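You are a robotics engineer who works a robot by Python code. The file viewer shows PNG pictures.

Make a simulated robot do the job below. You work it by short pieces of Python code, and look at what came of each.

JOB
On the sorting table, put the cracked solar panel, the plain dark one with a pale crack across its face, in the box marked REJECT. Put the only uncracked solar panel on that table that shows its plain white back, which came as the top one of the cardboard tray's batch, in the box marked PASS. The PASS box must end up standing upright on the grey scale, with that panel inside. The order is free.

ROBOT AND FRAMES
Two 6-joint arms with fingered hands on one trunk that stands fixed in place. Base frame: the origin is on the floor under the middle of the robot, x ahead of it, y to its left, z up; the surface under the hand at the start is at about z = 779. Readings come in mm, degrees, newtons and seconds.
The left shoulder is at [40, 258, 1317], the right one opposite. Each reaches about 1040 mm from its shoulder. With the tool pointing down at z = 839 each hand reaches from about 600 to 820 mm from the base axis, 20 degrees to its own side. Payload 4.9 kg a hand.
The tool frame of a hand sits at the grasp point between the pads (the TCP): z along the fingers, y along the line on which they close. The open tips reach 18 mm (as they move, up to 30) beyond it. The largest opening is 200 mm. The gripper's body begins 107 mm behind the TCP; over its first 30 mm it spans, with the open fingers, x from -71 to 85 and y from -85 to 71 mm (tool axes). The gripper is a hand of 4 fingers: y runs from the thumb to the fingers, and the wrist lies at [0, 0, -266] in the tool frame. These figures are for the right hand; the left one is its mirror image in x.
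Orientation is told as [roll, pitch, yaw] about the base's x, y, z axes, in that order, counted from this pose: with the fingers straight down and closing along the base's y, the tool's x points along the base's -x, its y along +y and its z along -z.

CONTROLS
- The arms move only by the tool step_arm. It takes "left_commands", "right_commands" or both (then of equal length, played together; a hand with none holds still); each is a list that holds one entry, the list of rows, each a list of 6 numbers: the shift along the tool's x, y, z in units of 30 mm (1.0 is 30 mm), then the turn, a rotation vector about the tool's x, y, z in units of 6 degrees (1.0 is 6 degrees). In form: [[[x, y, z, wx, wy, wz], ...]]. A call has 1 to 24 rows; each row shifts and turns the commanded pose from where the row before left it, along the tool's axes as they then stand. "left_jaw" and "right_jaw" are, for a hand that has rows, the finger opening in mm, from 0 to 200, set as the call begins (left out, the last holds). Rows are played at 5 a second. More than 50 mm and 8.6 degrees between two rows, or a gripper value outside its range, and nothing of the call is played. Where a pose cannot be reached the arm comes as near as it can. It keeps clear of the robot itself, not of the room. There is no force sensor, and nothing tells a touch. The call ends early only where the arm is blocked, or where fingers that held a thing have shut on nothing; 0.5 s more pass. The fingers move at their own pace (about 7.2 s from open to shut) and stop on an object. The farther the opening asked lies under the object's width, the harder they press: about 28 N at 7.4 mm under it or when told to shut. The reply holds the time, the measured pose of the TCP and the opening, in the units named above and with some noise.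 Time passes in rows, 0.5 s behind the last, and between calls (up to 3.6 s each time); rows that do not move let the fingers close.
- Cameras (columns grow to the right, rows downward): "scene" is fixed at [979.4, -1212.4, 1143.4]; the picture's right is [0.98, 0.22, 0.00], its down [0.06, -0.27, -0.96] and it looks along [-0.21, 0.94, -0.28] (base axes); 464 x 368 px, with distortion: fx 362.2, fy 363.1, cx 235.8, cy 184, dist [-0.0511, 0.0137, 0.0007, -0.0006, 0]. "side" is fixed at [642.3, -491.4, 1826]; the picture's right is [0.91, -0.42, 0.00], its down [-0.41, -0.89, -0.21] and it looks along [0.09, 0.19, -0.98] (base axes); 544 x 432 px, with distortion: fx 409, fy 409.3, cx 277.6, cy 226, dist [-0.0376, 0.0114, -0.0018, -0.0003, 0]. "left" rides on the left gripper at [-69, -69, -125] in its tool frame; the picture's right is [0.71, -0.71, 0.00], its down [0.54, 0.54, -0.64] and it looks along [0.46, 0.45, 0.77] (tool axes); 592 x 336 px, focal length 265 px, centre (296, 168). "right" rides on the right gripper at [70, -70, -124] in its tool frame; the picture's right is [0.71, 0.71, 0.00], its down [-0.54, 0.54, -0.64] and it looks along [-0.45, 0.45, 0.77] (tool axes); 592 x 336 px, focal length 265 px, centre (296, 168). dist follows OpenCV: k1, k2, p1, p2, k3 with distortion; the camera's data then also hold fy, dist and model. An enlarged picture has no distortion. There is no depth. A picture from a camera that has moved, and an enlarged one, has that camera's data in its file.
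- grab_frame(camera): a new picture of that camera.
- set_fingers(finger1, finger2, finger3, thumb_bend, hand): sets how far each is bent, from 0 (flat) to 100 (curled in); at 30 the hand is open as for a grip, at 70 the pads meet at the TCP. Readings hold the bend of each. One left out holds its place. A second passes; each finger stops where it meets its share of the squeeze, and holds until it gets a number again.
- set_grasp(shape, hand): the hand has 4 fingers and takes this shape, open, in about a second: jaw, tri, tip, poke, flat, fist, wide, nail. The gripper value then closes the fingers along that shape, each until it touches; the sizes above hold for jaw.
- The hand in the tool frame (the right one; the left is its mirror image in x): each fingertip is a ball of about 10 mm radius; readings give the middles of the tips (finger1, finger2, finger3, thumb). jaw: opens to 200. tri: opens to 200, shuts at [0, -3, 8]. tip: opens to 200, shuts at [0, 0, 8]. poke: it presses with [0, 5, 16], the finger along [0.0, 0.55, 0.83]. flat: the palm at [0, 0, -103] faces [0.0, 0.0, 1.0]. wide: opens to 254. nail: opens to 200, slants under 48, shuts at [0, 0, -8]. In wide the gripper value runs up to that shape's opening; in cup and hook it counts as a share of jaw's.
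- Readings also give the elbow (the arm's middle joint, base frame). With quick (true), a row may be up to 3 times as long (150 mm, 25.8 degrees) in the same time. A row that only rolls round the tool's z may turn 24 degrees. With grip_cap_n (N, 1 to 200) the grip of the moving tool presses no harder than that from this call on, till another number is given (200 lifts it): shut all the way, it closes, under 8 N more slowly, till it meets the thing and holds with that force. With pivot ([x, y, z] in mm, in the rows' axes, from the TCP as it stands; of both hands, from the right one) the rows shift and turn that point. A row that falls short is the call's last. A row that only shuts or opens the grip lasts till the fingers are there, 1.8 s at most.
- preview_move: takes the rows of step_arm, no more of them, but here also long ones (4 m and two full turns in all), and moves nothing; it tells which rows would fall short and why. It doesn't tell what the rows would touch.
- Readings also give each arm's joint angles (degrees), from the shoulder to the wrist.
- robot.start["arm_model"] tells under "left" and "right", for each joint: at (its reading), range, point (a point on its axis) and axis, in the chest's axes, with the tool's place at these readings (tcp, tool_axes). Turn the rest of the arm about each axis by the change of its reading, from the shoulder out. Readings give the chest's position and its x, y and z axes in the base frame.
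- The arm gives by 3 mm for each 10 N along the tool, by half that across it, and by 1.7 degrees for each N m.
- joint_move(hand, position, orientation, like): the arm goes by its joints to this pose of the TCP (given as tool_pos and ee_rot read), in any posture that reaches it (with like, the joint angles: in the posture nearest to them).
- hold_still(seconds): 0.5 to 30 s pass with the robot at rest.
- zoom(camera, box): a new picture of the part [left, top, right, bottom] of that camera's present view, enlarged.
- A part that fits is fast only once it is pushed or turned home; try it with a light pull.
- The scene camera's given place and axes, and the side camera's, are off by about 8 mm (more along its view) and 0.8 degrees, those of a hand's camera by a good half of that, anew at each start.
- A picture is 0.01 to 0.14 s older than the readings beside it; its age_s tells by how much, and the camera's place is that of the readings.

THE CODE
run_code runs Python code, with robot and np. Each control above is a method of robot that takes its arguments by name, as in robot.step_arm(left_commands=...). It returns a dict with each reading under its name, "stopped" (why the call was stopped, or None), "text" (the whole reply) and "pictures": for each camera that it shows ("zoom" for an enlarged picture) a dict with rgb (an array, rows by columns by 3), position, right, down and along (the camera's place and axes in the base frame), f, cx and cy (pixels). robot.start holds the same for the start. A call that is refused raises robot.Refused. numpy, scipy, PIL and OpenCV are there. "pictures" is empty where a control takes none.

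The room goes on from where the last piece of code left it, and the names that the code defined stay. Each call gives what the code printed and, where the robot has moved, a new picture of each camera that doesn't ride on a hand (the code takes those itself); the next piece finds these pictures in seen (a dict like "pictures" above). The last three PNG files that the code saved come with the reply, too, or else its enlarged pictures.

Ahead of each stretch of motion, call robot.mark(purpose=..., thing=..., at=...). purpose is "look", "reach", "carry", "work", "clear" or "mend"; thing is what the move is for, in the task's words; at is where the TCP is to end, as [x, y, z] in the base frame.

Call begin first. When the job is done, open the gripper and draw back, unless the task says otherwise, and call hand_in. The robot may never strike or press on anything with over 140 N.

Request:
begin()

```text
The code runs in /workdir/runs/start0.
time: 0.0
left_tool_pos: [737.3, 11.7, 1027.4]
left_ee_rot: [0.1, 0.0, -24.9]
left_finger_gap: 199.6
left_shape: jaw
left_bend: [30.0, 30.0, 30.0, 30.0]
left_fingertips: [[-109.9, 0.3, 8.3], [-0.2, 109.8, 7.7], [110.3, 0.2, 7.6], [-0.5, -109.9, 8.2]]
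left_joint angles: [63.9, -21.2, 0.0, 43.9, 44.5, -140.3, 135.3]
left_elbow: [368.5, 123.1, 1192.6]
right_tool_pos: [459.8, -524.0, 1055.4]
right_ee_rot: [0.0, 0.0, -24.8]
right_finger_gap: 199.9
right_shape: jaw
right_bend: [30.0, 30.0, 30.0, 30.0]
right_fingertips: [[108.2, 0.3, 7.8], [0.3, 109.7, 7.8], [-108.6, 0.2, 7.9], [0.8, -109.9, 8.9]]
right_joint angles: [6.5, 80.7, 0.0, 109.7, -139.3, 123.1, 91.9]
right_elbow: [78.8, -627.0, 1261.8]
chest position: [0.2, 0.9, 1316.7]
chest axes: [[1.0, 0.0, 0.0], [0.0, 1.0, 0.0], [0.0, 0.0, 1.0]]
at 0 s; pictures: scene, side
```

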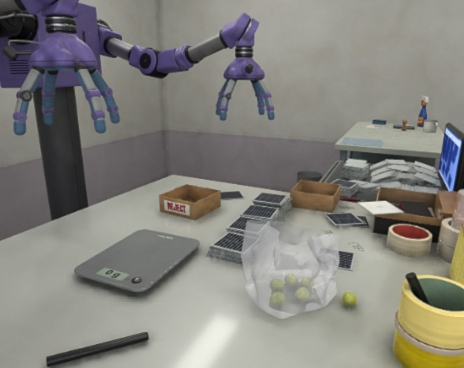

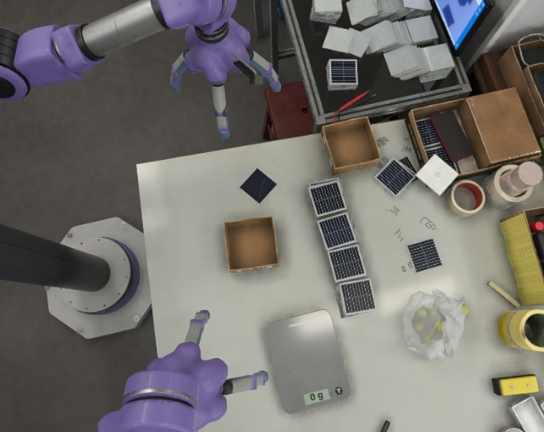

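```python
from PIL import Image
import os
print(robot.start.keys())
print(robot.start["arm_model"])
for c,p in robot.start['pictures'].items():
    print(c,{k:v for k,v in p.items() if k!='rgb'})
def save(p,name,scale=1):
    im=Image.fromarray(np.asarray(p['rgb']).astype(np.uint8))
    if scale!=1: im=im.resize((int(im.width*scale),int(im.height*scale)),Image.LANCZOS)
    im.save(name)
z1=robot.zoom(camera='side',box=[200,140,320,290]); print(z1['text'])
z2=robot.zoom(camera='side',box=[310,90,490,230])
z3=robot.zoom(camera='scene',box=[280,160,440,270])
for i,z in enumerate([z1,z2,z3]):
    p=z['pictures']['zoom'];print(p['rgb'].shape,{k:v for k,v in p.items() if k!='rgb'}); save(p,f'z{i}.png')
```

```text
dict_keys(['stopped', 'text', 'time', 'left_tool_pos', 'left_ee_rot', 'left_finger_gap', 'left_shape', 'left_bend', 'left_fingertips', 'left_joint angles', 'left_elbow', 'right_tool_pos', 'right_ee_rot', 'right_finger_gap', 'right_shape', 'right_bend', 'right_fingertips', 'right_joint angles', 'right_elbow', 'chest position', 'chest axes', 'pictures', 'arm_model'])
{'left': {'at': [63.94, -21.15, 0.0, 43.85, 44.51, -140.32, 135.3], 'range': [[-66.0, 170.0], [-23.0, 147.0], [0.0, 0.0], [2.0, 144.0], [-164.0, 164.0], [-164.0, 164.0], [-172.0, 172.0]], 'point': [[40.0, 181.6, 0.0], [40.0, 258.1, 0.0], [133.8, 217.7, -45.9], [367.0, 123.4, -123.5], [491.3, 82.1, -112.4], [737.1, 11.7, -24.0], [737.1, 11.7, -79.0]], 'axis': [[0.0, -1.0, 0.0], [0.4394, 0.0, 0.8983], [0.0, 0.0, 0.0], [-0.3242, -0.9326, 0.1586], [-0.9085, 0.2602, -0.3268], [-0.8146, -0.2939, 0.5], [0.0, -0.0004, 1.0]], 'slides': [False, False, False, False, False, False, False], 'tcp': [737.1, 11.8, -289.7], 'tool_axes': [[-0.9073, 0.4205, 0.0002], [0.4205, 0.9073, 0.0004], [0.0, 0.0004, -1.0]]}, 'right': {'at':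 [6.46, 80.72, 0.0, 109.73, -139.29, 123.14, 91.87], 'range': [[-66.0, 170.0], [-23.0, 147.0], [0.0, 0.0], [2.0, 144.0], [-164.0, 164.0], [-164.0, 164.0], [-172.0, 172.0]], 'point': [[40.0, -181.7, 0.0], [40.0, -258.1, 0.0], [42.0, -368.6, -17.9], [79.3, -626.4, -56.1], [209.2, -614.4, -39.4], [460.5, -524.3, 3.9], [460.6, -524.3, -51.1]], 'axis': [[0.0, -1.0, 0.0], [-0.9937, 0.0, -0.1125], [0.0, 0.0, 0.0], [-0.111, -0.1612, 0.9807], [0.9292, 0.3331, 0.16], [0.3386, 0.7971, -0.5], [0.0002, 0.0002, -1.0]], 'slides': [False, False, False, False, False, False, False], 'tcp': [460.6, -524.2, -261.9], 'tool_axes': [[-0.9072, 0.4207, -0.0001], [0.4207, 0.9072, 0.0002], [0.0002, 0.0002, -1.0]]}}
scene {'position': array([  979.4, -1212.4,  1143.4]), 'right': array([0.9751, 0.2217, 0.    ]), 'down': array([ 0.0619, -0.2722, -0.9603]), 'along': array([-0.2129,  0.9364, -0.2791]), 'f': 362.2, 'cx': 235.8, 'cy': 184.0, 'fy': 363.1, 'dist': array([-0.0511,  0.0137,  0.0007, -0.0006,  0.    ]), 'model': 'radial', 'age_s': 0.048}
right {'position': array([ 367.9, -559.1, 1178.4]), 'right': array([-0.3434,  0.9392,  0.0013]), 'down': array([0.7193, 0.2622, 0.6432]), 'along': array([ 0.6037,  0.2218, -0.7657]), 'f': 265.0, 'cx': 296.0, 'cy': 168.0, 'age_s': 0.052}
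left {'position': array([ 769.3,  -80.7, 1154.5]), 'right': array([-0.9392, -0.3435,  0.0026]), 'down': array([-0.2615,  0.72  ,  0.6428]), 'along': array([-0.2227,  0.603 , -0.7661]), 'f': 265.0, 'cx': 296.0, 'cy': 168.0, 'age_s': 0.046}
side {'position': array([ 642.3, -491.4, 1826. ]), 'right': array([ 0.9056, -0.4241,  0.    ]), 'down': array([-0.4148, -0.8857, -0.2083]), 'along': array([ 0.0883,  0.1886, -0.9781]), 'f': 409.0, 'cx': 277.6, 'cy': 226.0, 'fy': 409.3, 'dist': array([-0.0376,  0.0114, -0.0018, -0.0003,  0.    ]), 'model': 'radial', 'age_s': 0.055}
2.90 times; it has an f, cx and cy of its own
(435, 544, 3) {'position': array([ 642.3, -491.4, 1826. ]), 'right': array([ 0.9056, -0.4241,  0.    ]), 'down': array([-0.4148, -0.8857, -0.2083]), 'along': array([ 0.0883,  0.1886, -0.9781]), 'f': 1184.4, 'cx': 323.0, 'cy': 249.2, 'age_s': 0.055}
(435, 544, 3) {'position': array([ 642.3, -491.4, 1826. ]), 'right': array([ 0.9056, -0.4241,  0.    ]), 'down': array([-0.4148, -0.8857, -0.2083]), 'along': array([ 0.0883,  0.1886, -0.9781]), 'f': 1218.5, 'cx': -96.7, 'cy': 415.7, 'age_s': 0.055}
(374, 464, 3) {'position': array([  979.4, -1212.4,  1143.4]), 'right': array([0.9751, 0.2217, 0.    ]), 'down': array([ 0.0619, -0.2722, -0.9603]), 'along': array([-0.2129,  0.9364, -0.2791]), 'f': 1026.4, 'cx': -125.5, 'cy': 97.8, 'age_s': 0.048}
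at 0 s; pictures: z0.png, z1.png, z2.png
```

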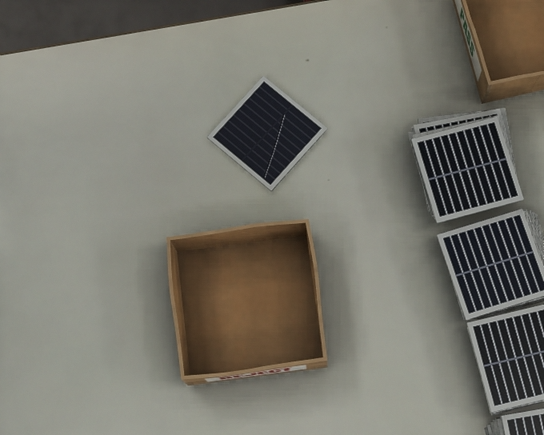

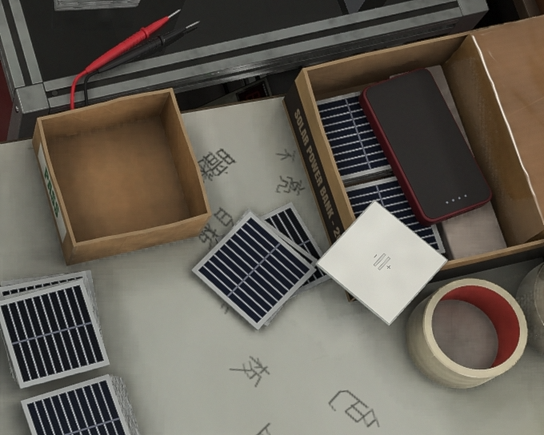

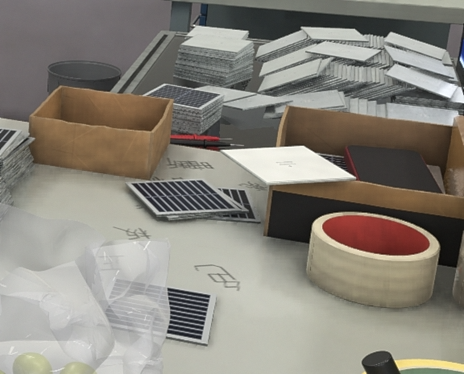

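```python
P={}
def grab(c,name=None,scale=2):
    r=robot.grab_frame(camera=c); p=r['pictures'][c]
    if name: save(p,name+'.png',scale); P[name]=p
    return p
def zoom(c,box,name,scale=2):
    r=robot.zoom(camera=c,box=box); p=r['pictures']['zoom']
    save(p,name+'.png',scale); P[name]=p
    print(name,p['rgb'].shape,p['f'],p['cx'],p['cy'])
    return p
grab('left','L0');grab('right','R0');grab('side','S0')
```

```text
at 0 s; pictures: L0.png, R0.png, S0.png
```

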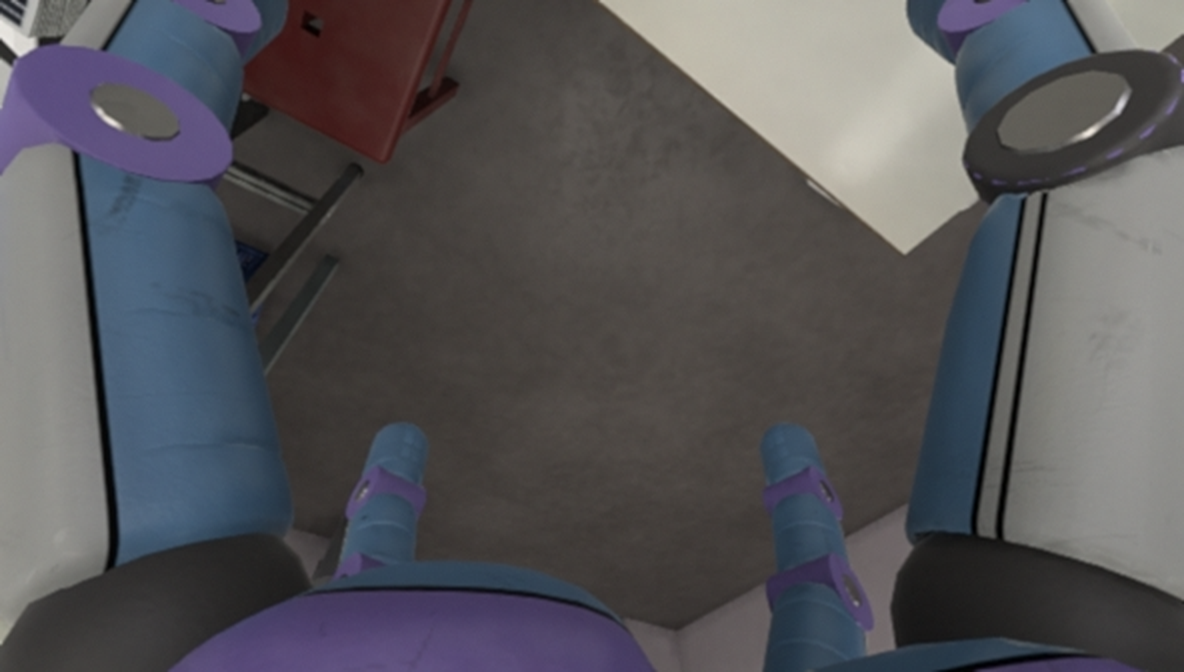

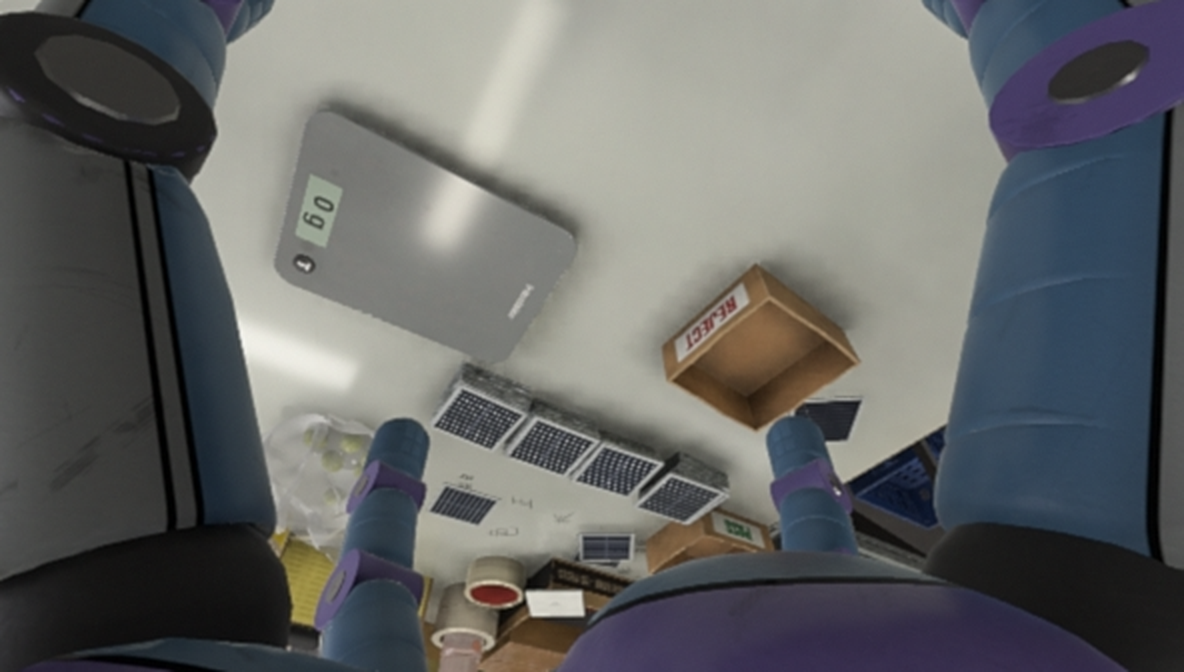

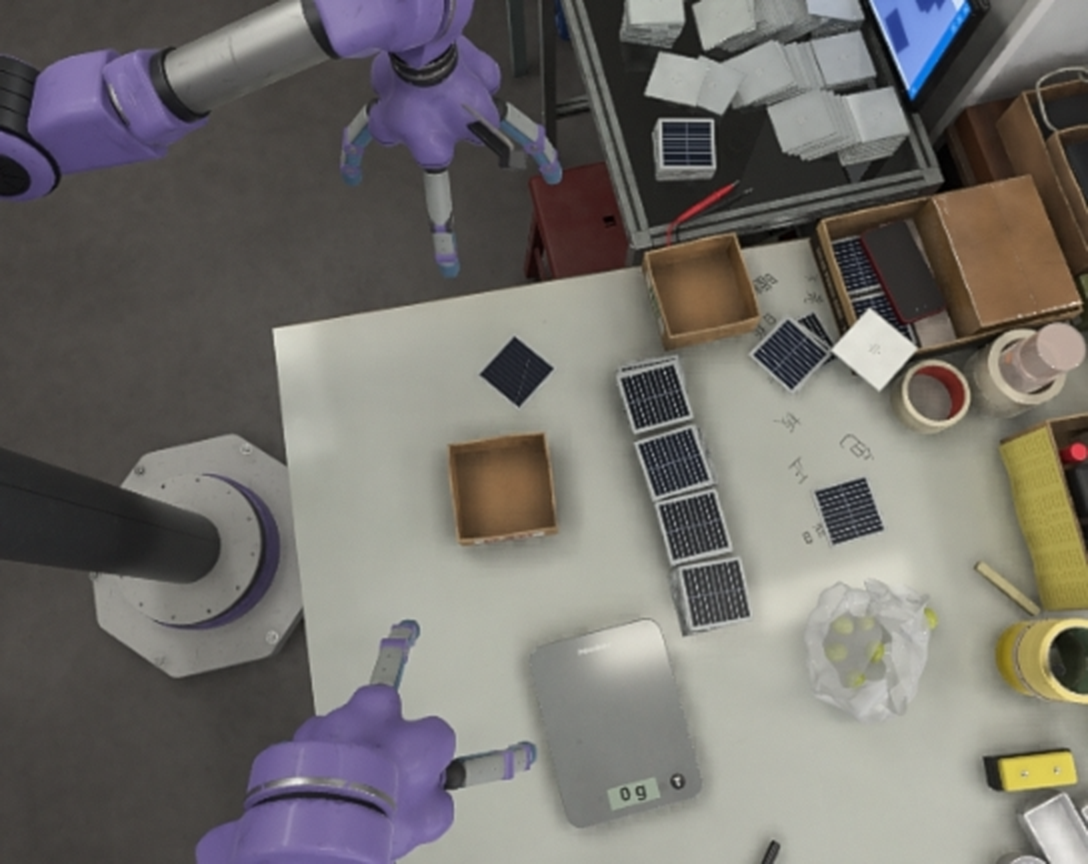

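```python
zoom('side',[395,135,485,207],'Sw');zoom('scene',[345,180,422,241],'Cw');grab('scene','C0')
```

```text
Sw (435, 544, 3) 2424.6 -698.3 545.2
Cw (374, 464, 3) 2122.0 -642.9 30.3
at 0 s; pictures: Sw.png, Cw.png, C0.png
```

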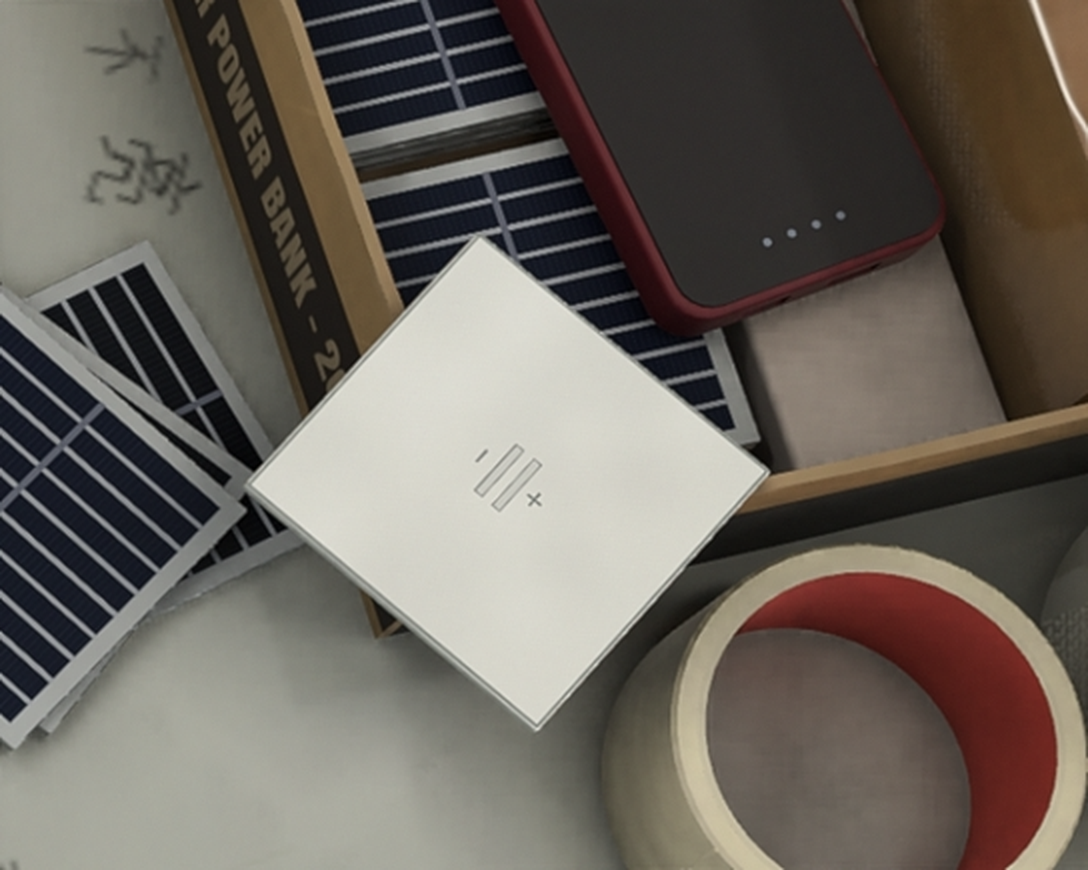

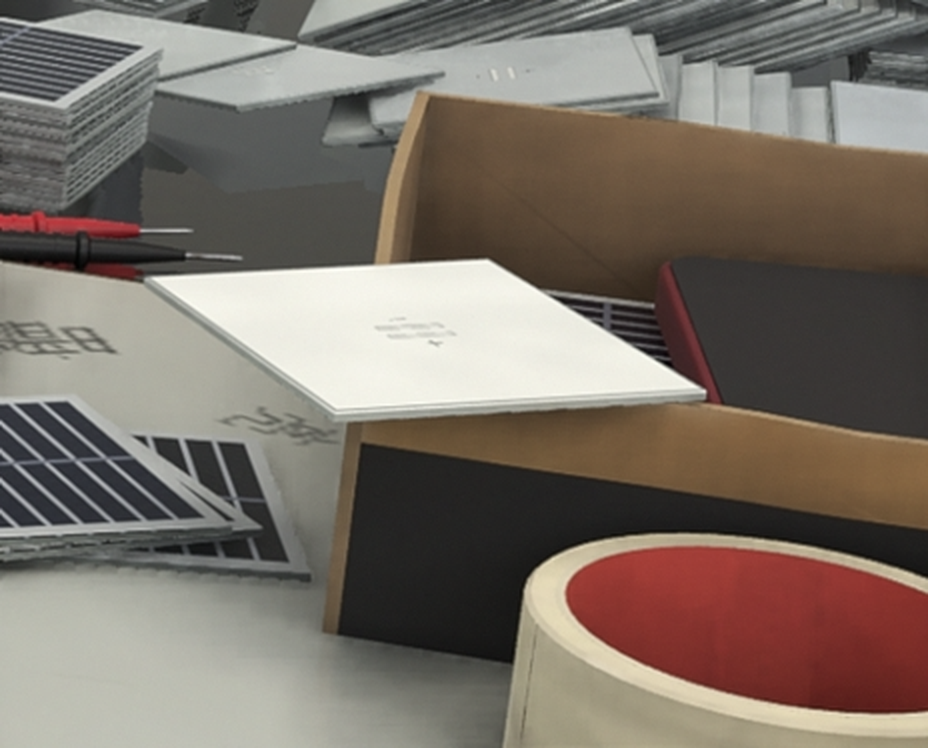

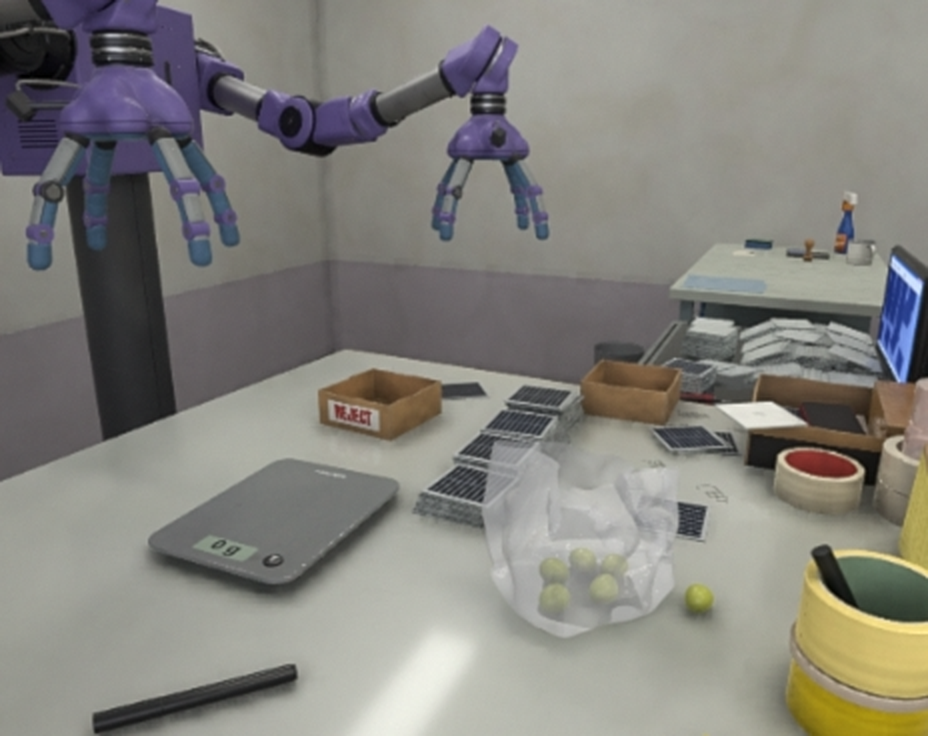

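```python
zoom('side',[213,150,303,222],'Sc');zoom('scene',[190,165,267,226],'Cc');zoom('right',[320,120,450,230],'Rc')
```

```text
Sc (435, 544, 3) 2468.0 390.5 458.9
Cc (374, 464, 3) 2180.4 276.0 117.6
Rc (336, 592, 3) 809.5 24.1 146.6
at 0 s; pictures: Sc.png, Cc.png, Rc.png
```

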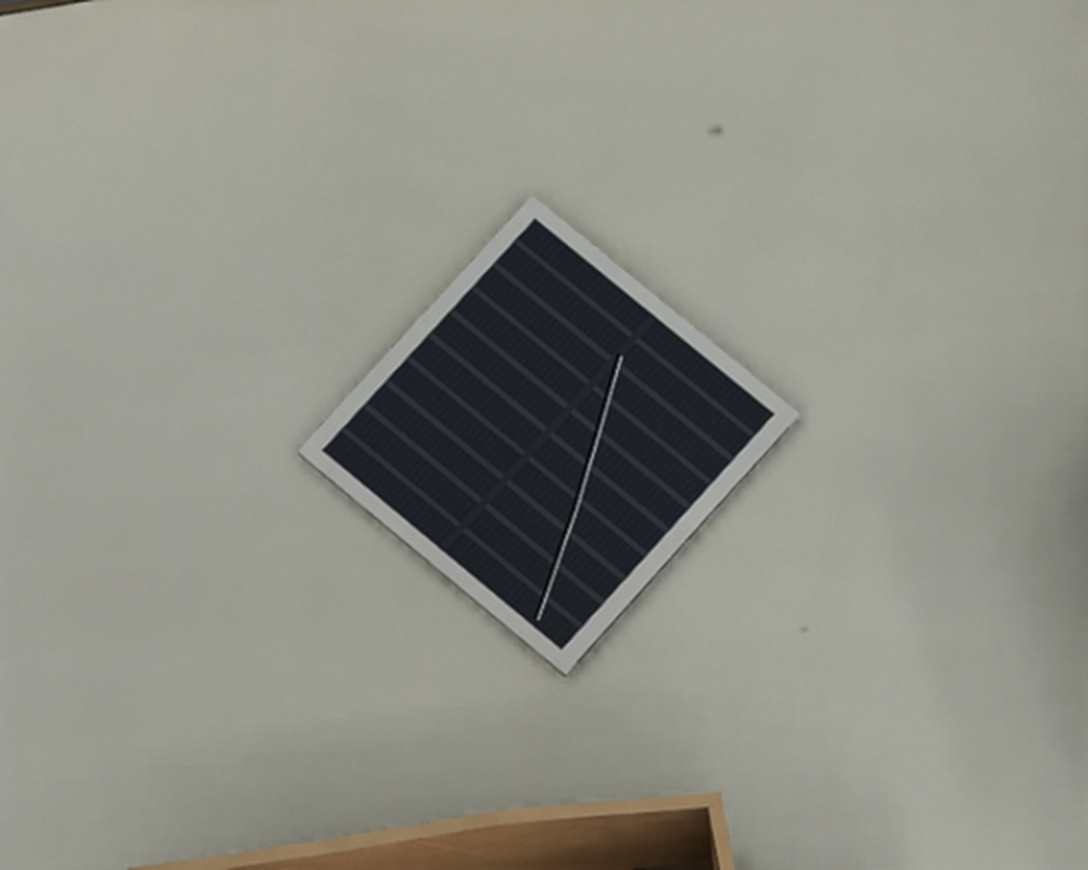

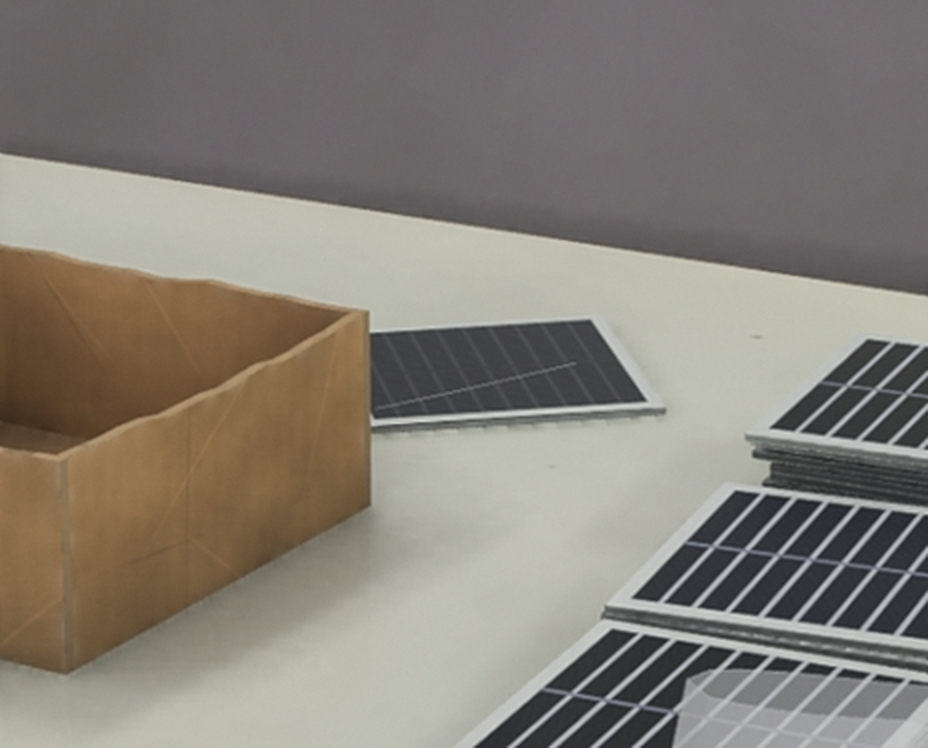

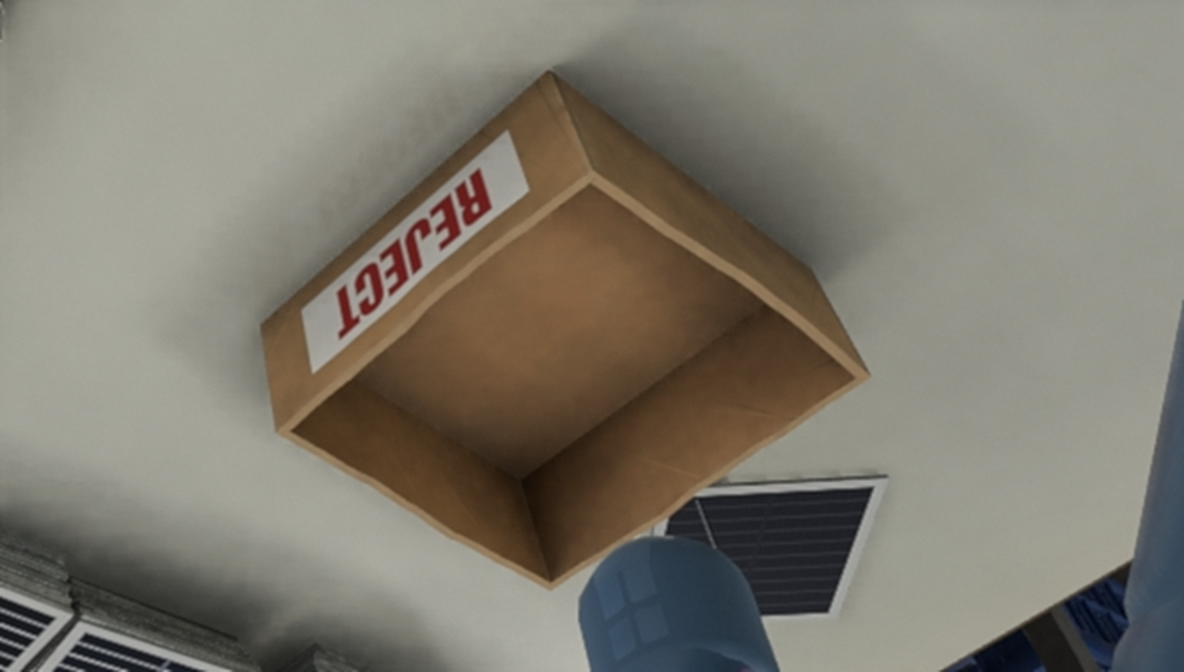

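```python
zoom('side',[306,108,396,180],'Sp');zoom('scene',[277,165,354,226],'Cp');zoom('right',[250,245,400,330],'Rp')
```

```text
Sp (435, 544, 3) 2454.1 -170.6 710.5
Cp (374, 464, 3) 2161.4 -246.0 118.0
Rp (336, 592, 3) 1045.9 181.5 -303.6
at 0 s; pictures: Sp.png, Cp.png, Rp.png
```

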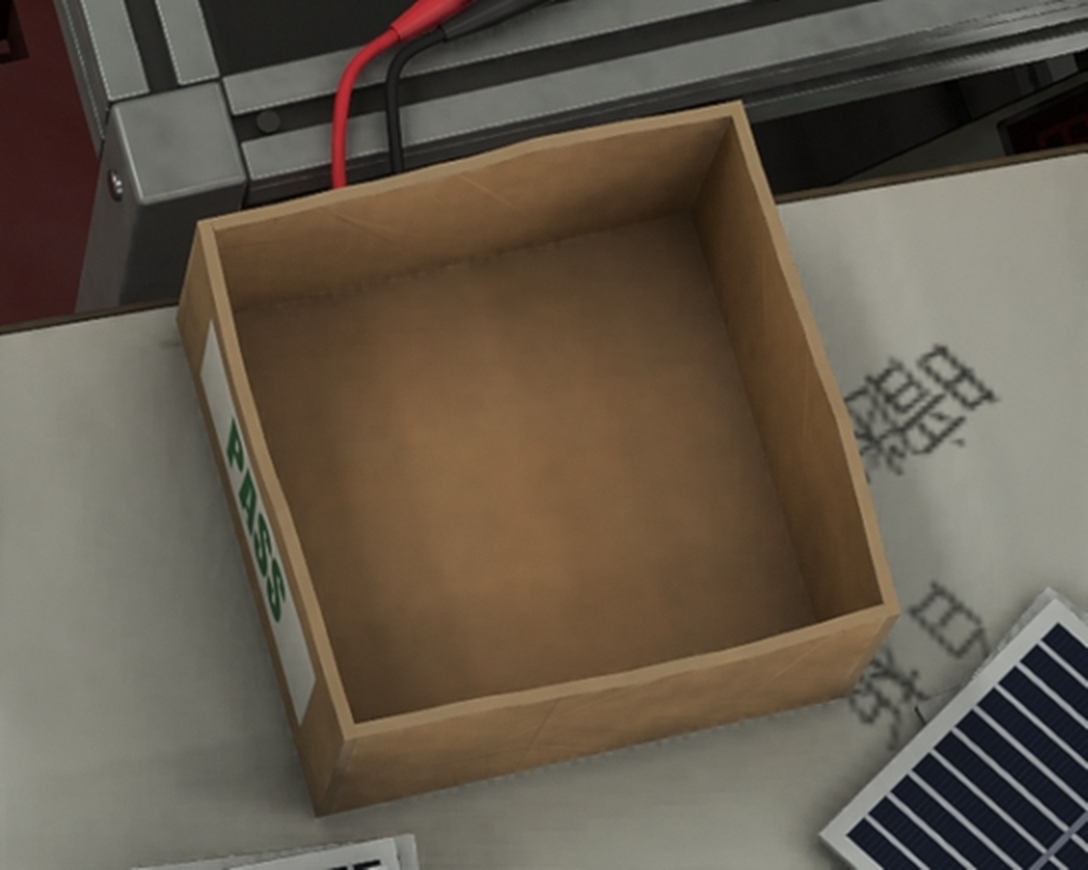

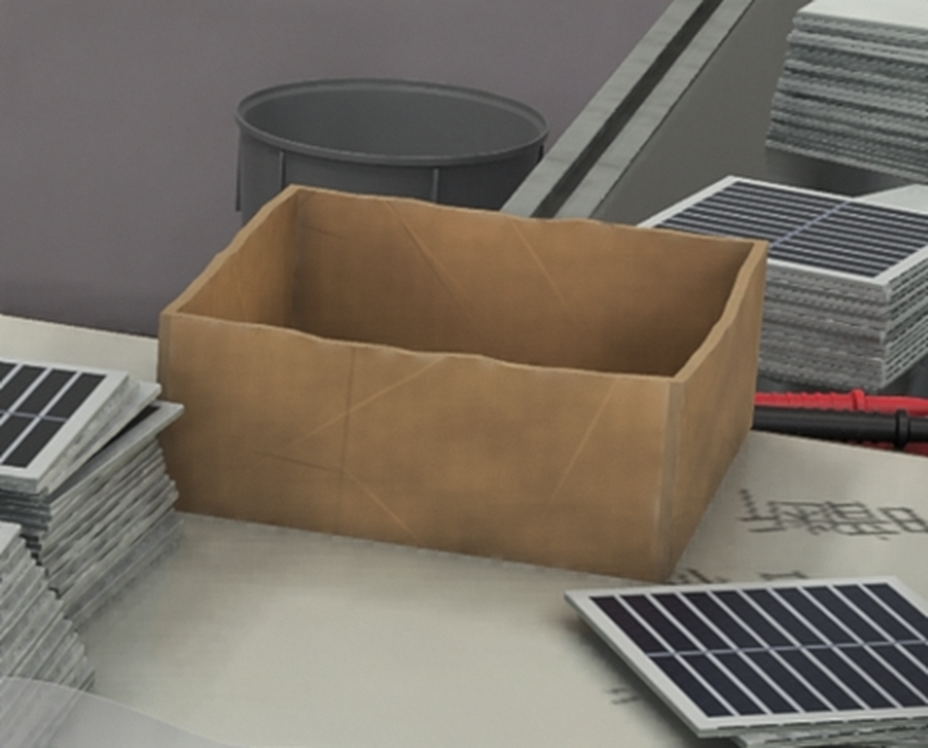

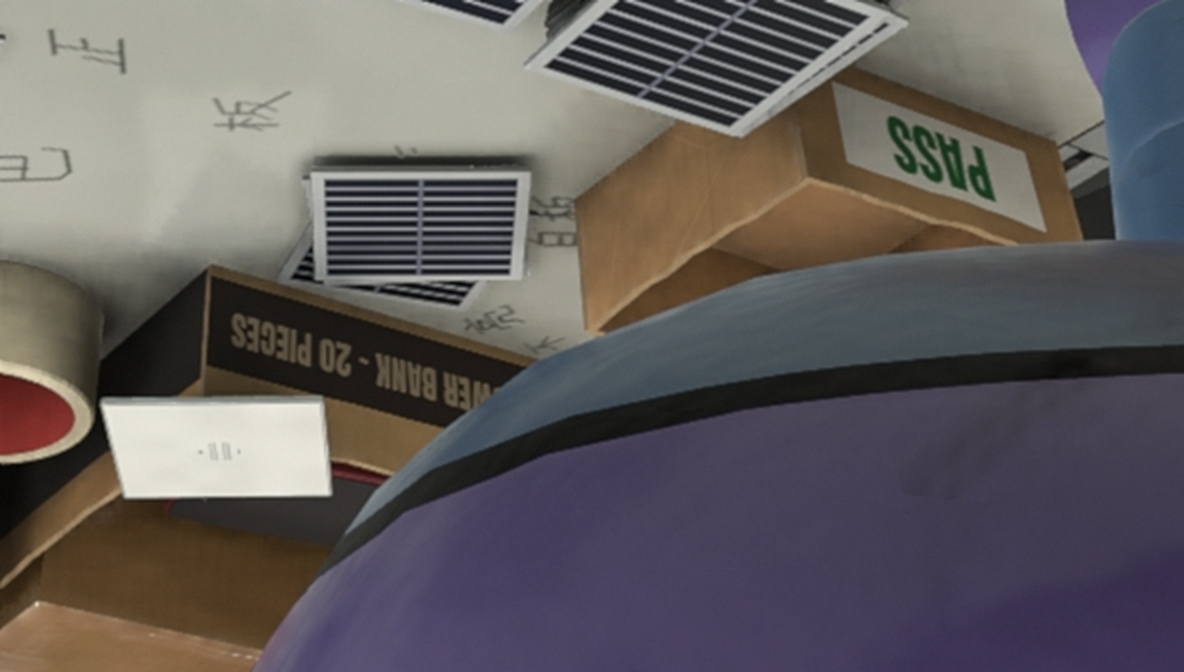

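```python
zoom('side',[206,208,296,280],'Sr');zoom('scene',[152,170,229,231],'Cr');zoom('side',[240,305,380,420],'Ss')
```

```text
Sr (435, 544, 3) 2465.7 432.6 108.5
Cr (374, 464, 3) 2175.6 504.7 87.7
Ss (435, 544, 3) 1517.7 149.9 -293.9
at 0 s; pictures: Sr.png, Cr.png, Ss.png
```

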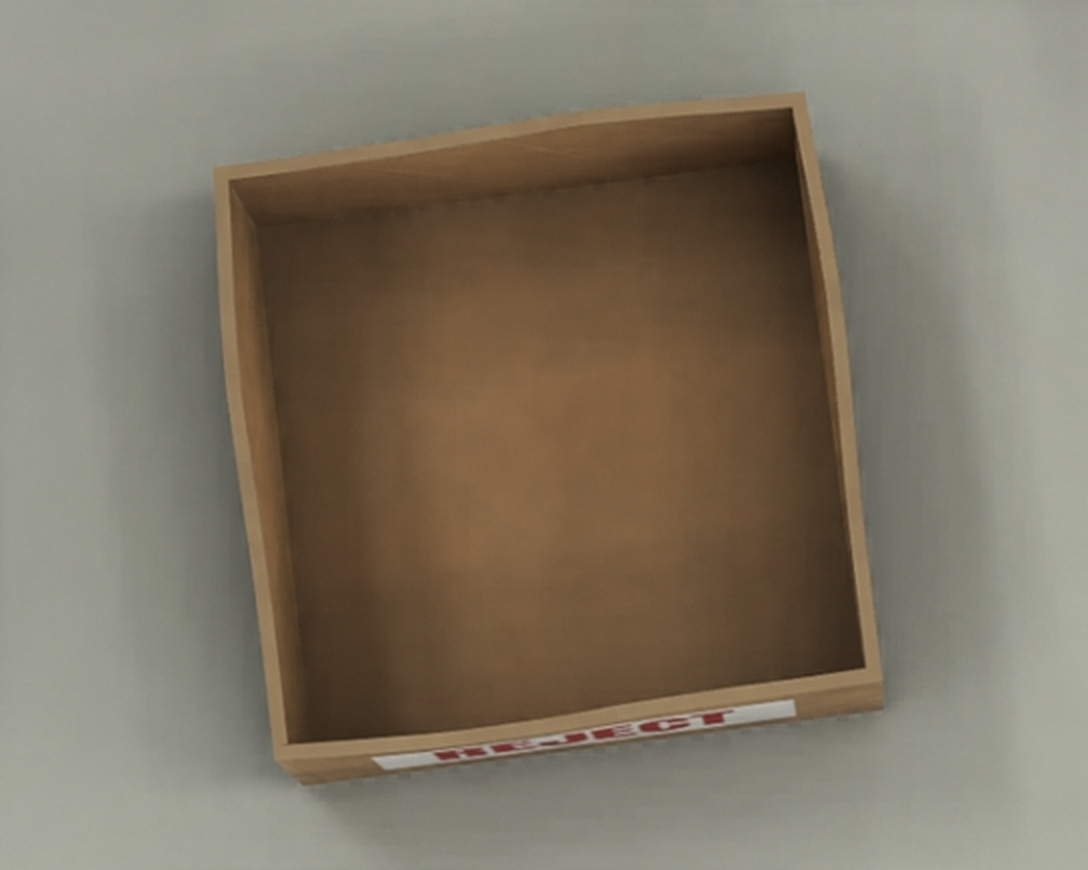

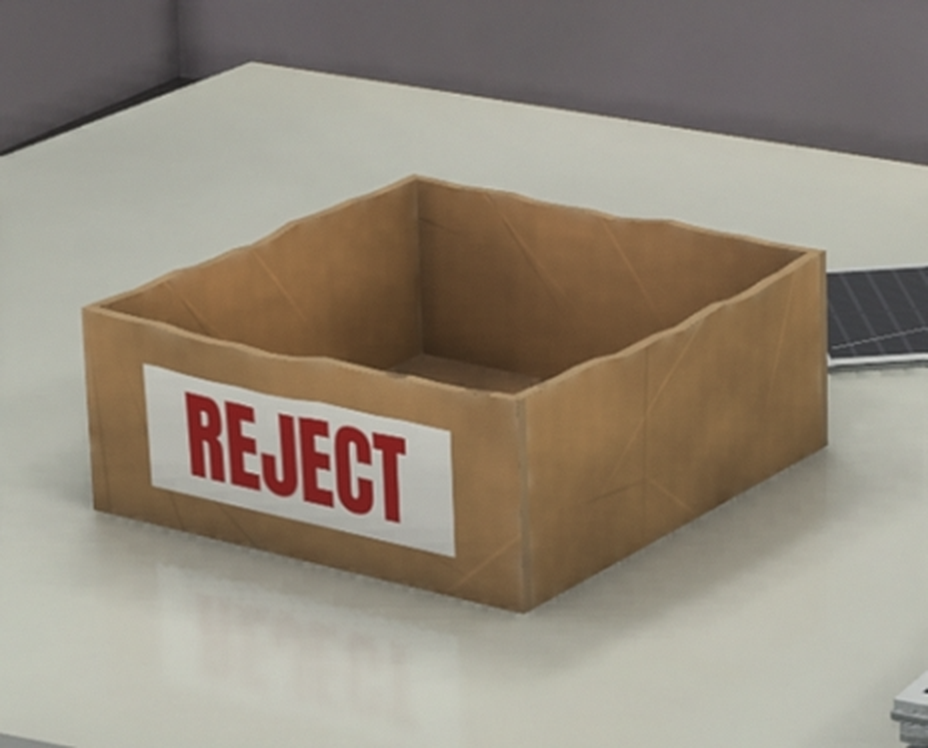

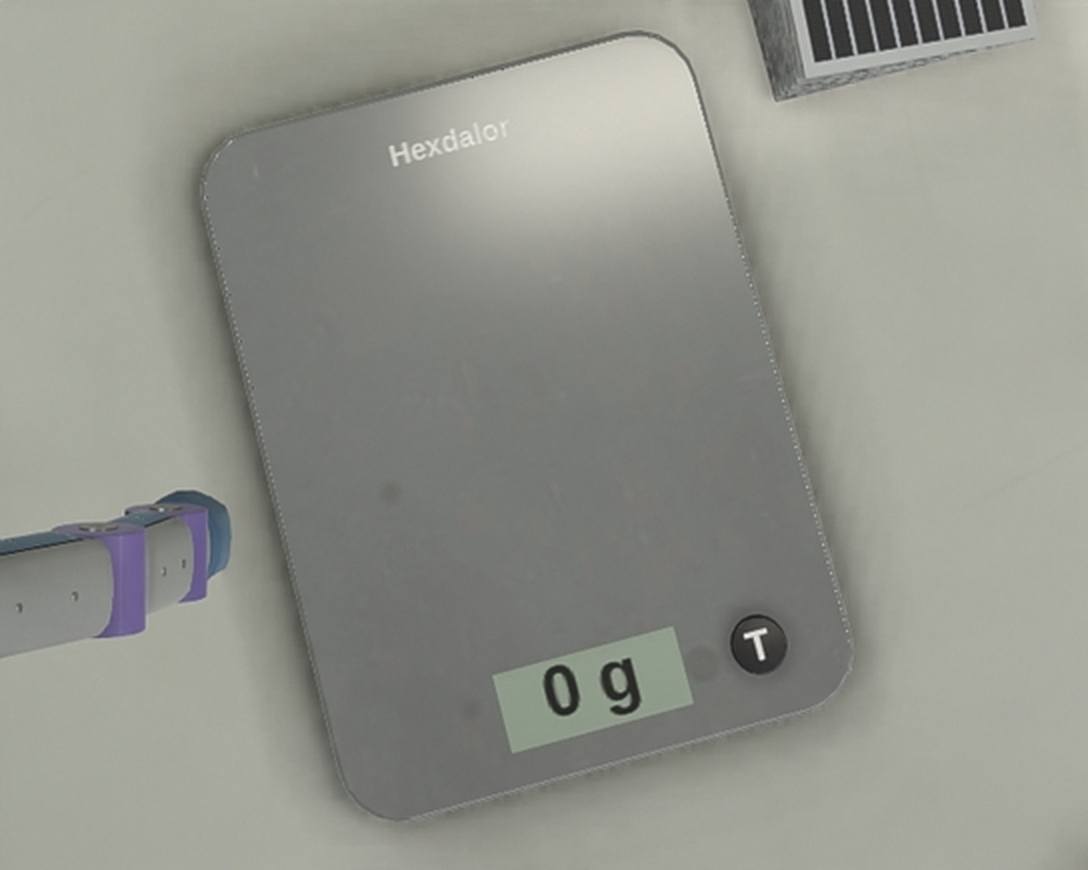

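```python
zoom('scene',[68,210,208,320],'Cs');zoom('right',[120,45,310,190],'Rs');zoom('side',[160,50,290,150],'Sh')
```

```text
Cs (374, 464, 3) 1179.0 554.4 -79.6
Rs (336, 592, 3) 614.1 483.7 285.0
Sh (435, 544, 3) 1698.7 492.0 742.8
at 0 s; pictures: Cs.png, Rs.png, Sh.png
```

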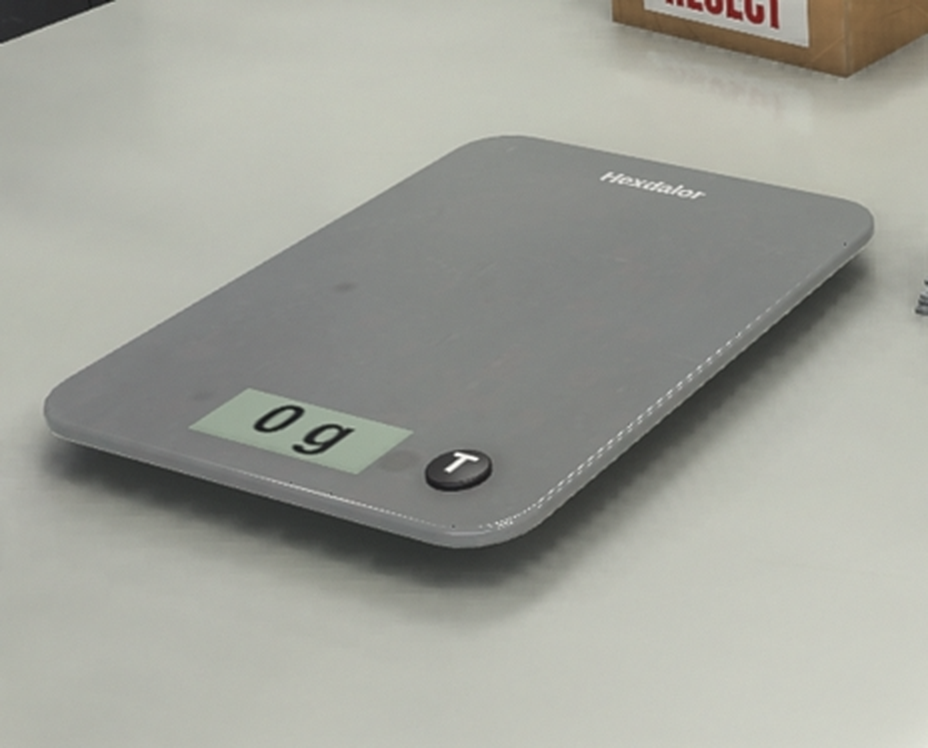

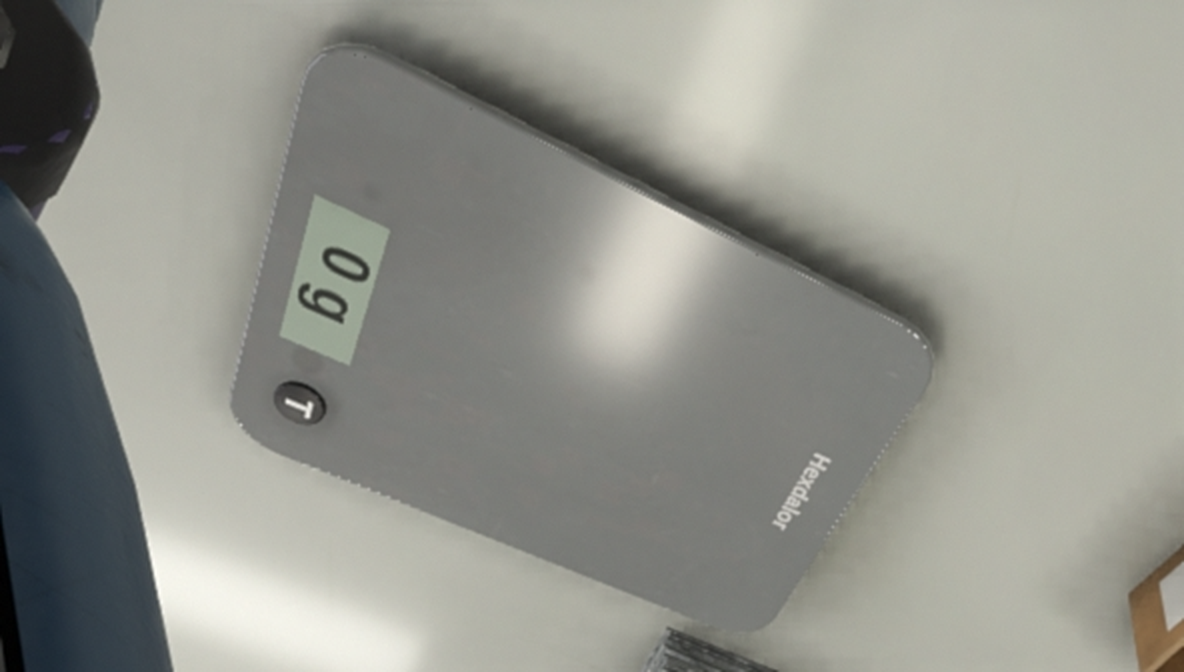

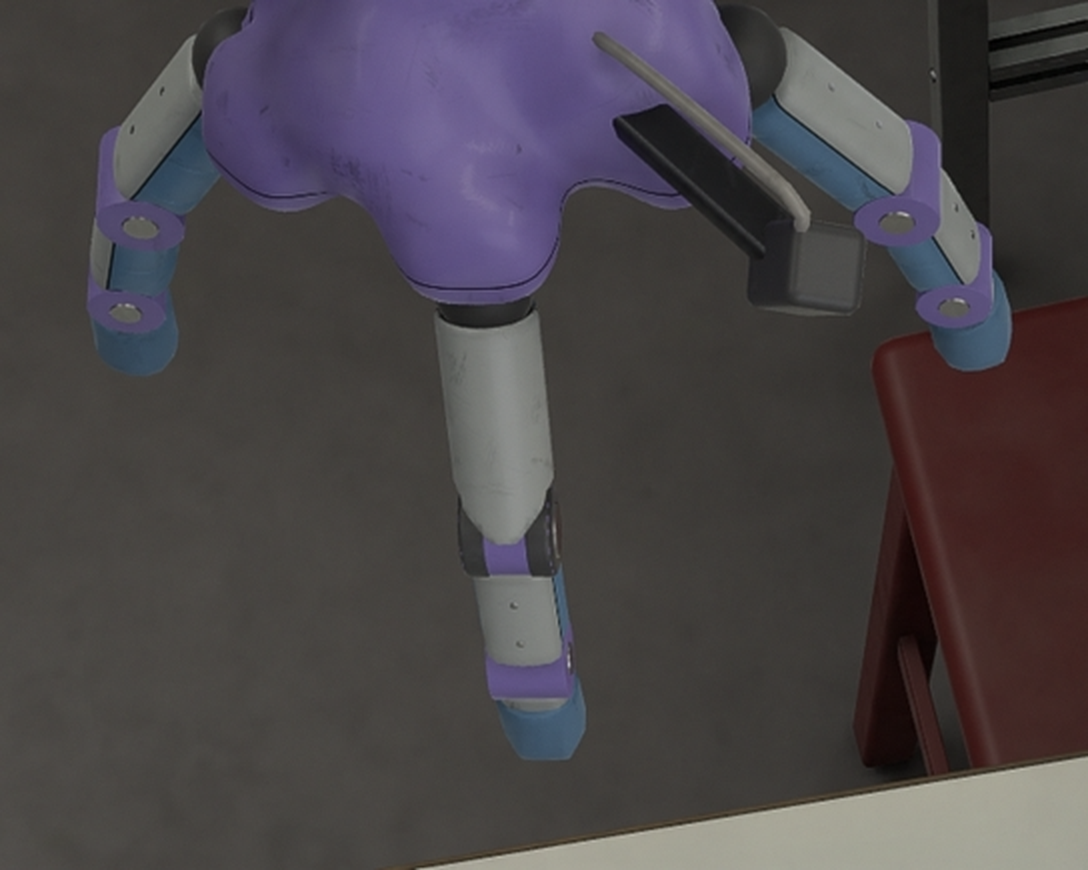

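```python
zoom('scene',[207,70,284,131],'Ch');zoom('scene',[5,55,130,150],'Chr');zoom('side',[170,300,280,400],'Shr')
```

```text
Ch (374, 464, 3) 2170.8 173.2 688.4
Chr (374, 464, 3) 1292.0 842.9 482.9
Shr (435, 544, 3) 1748.4 498.9 -316.7
at 0 s; pictures: Ch.png, Chr.png, Shr.png
```

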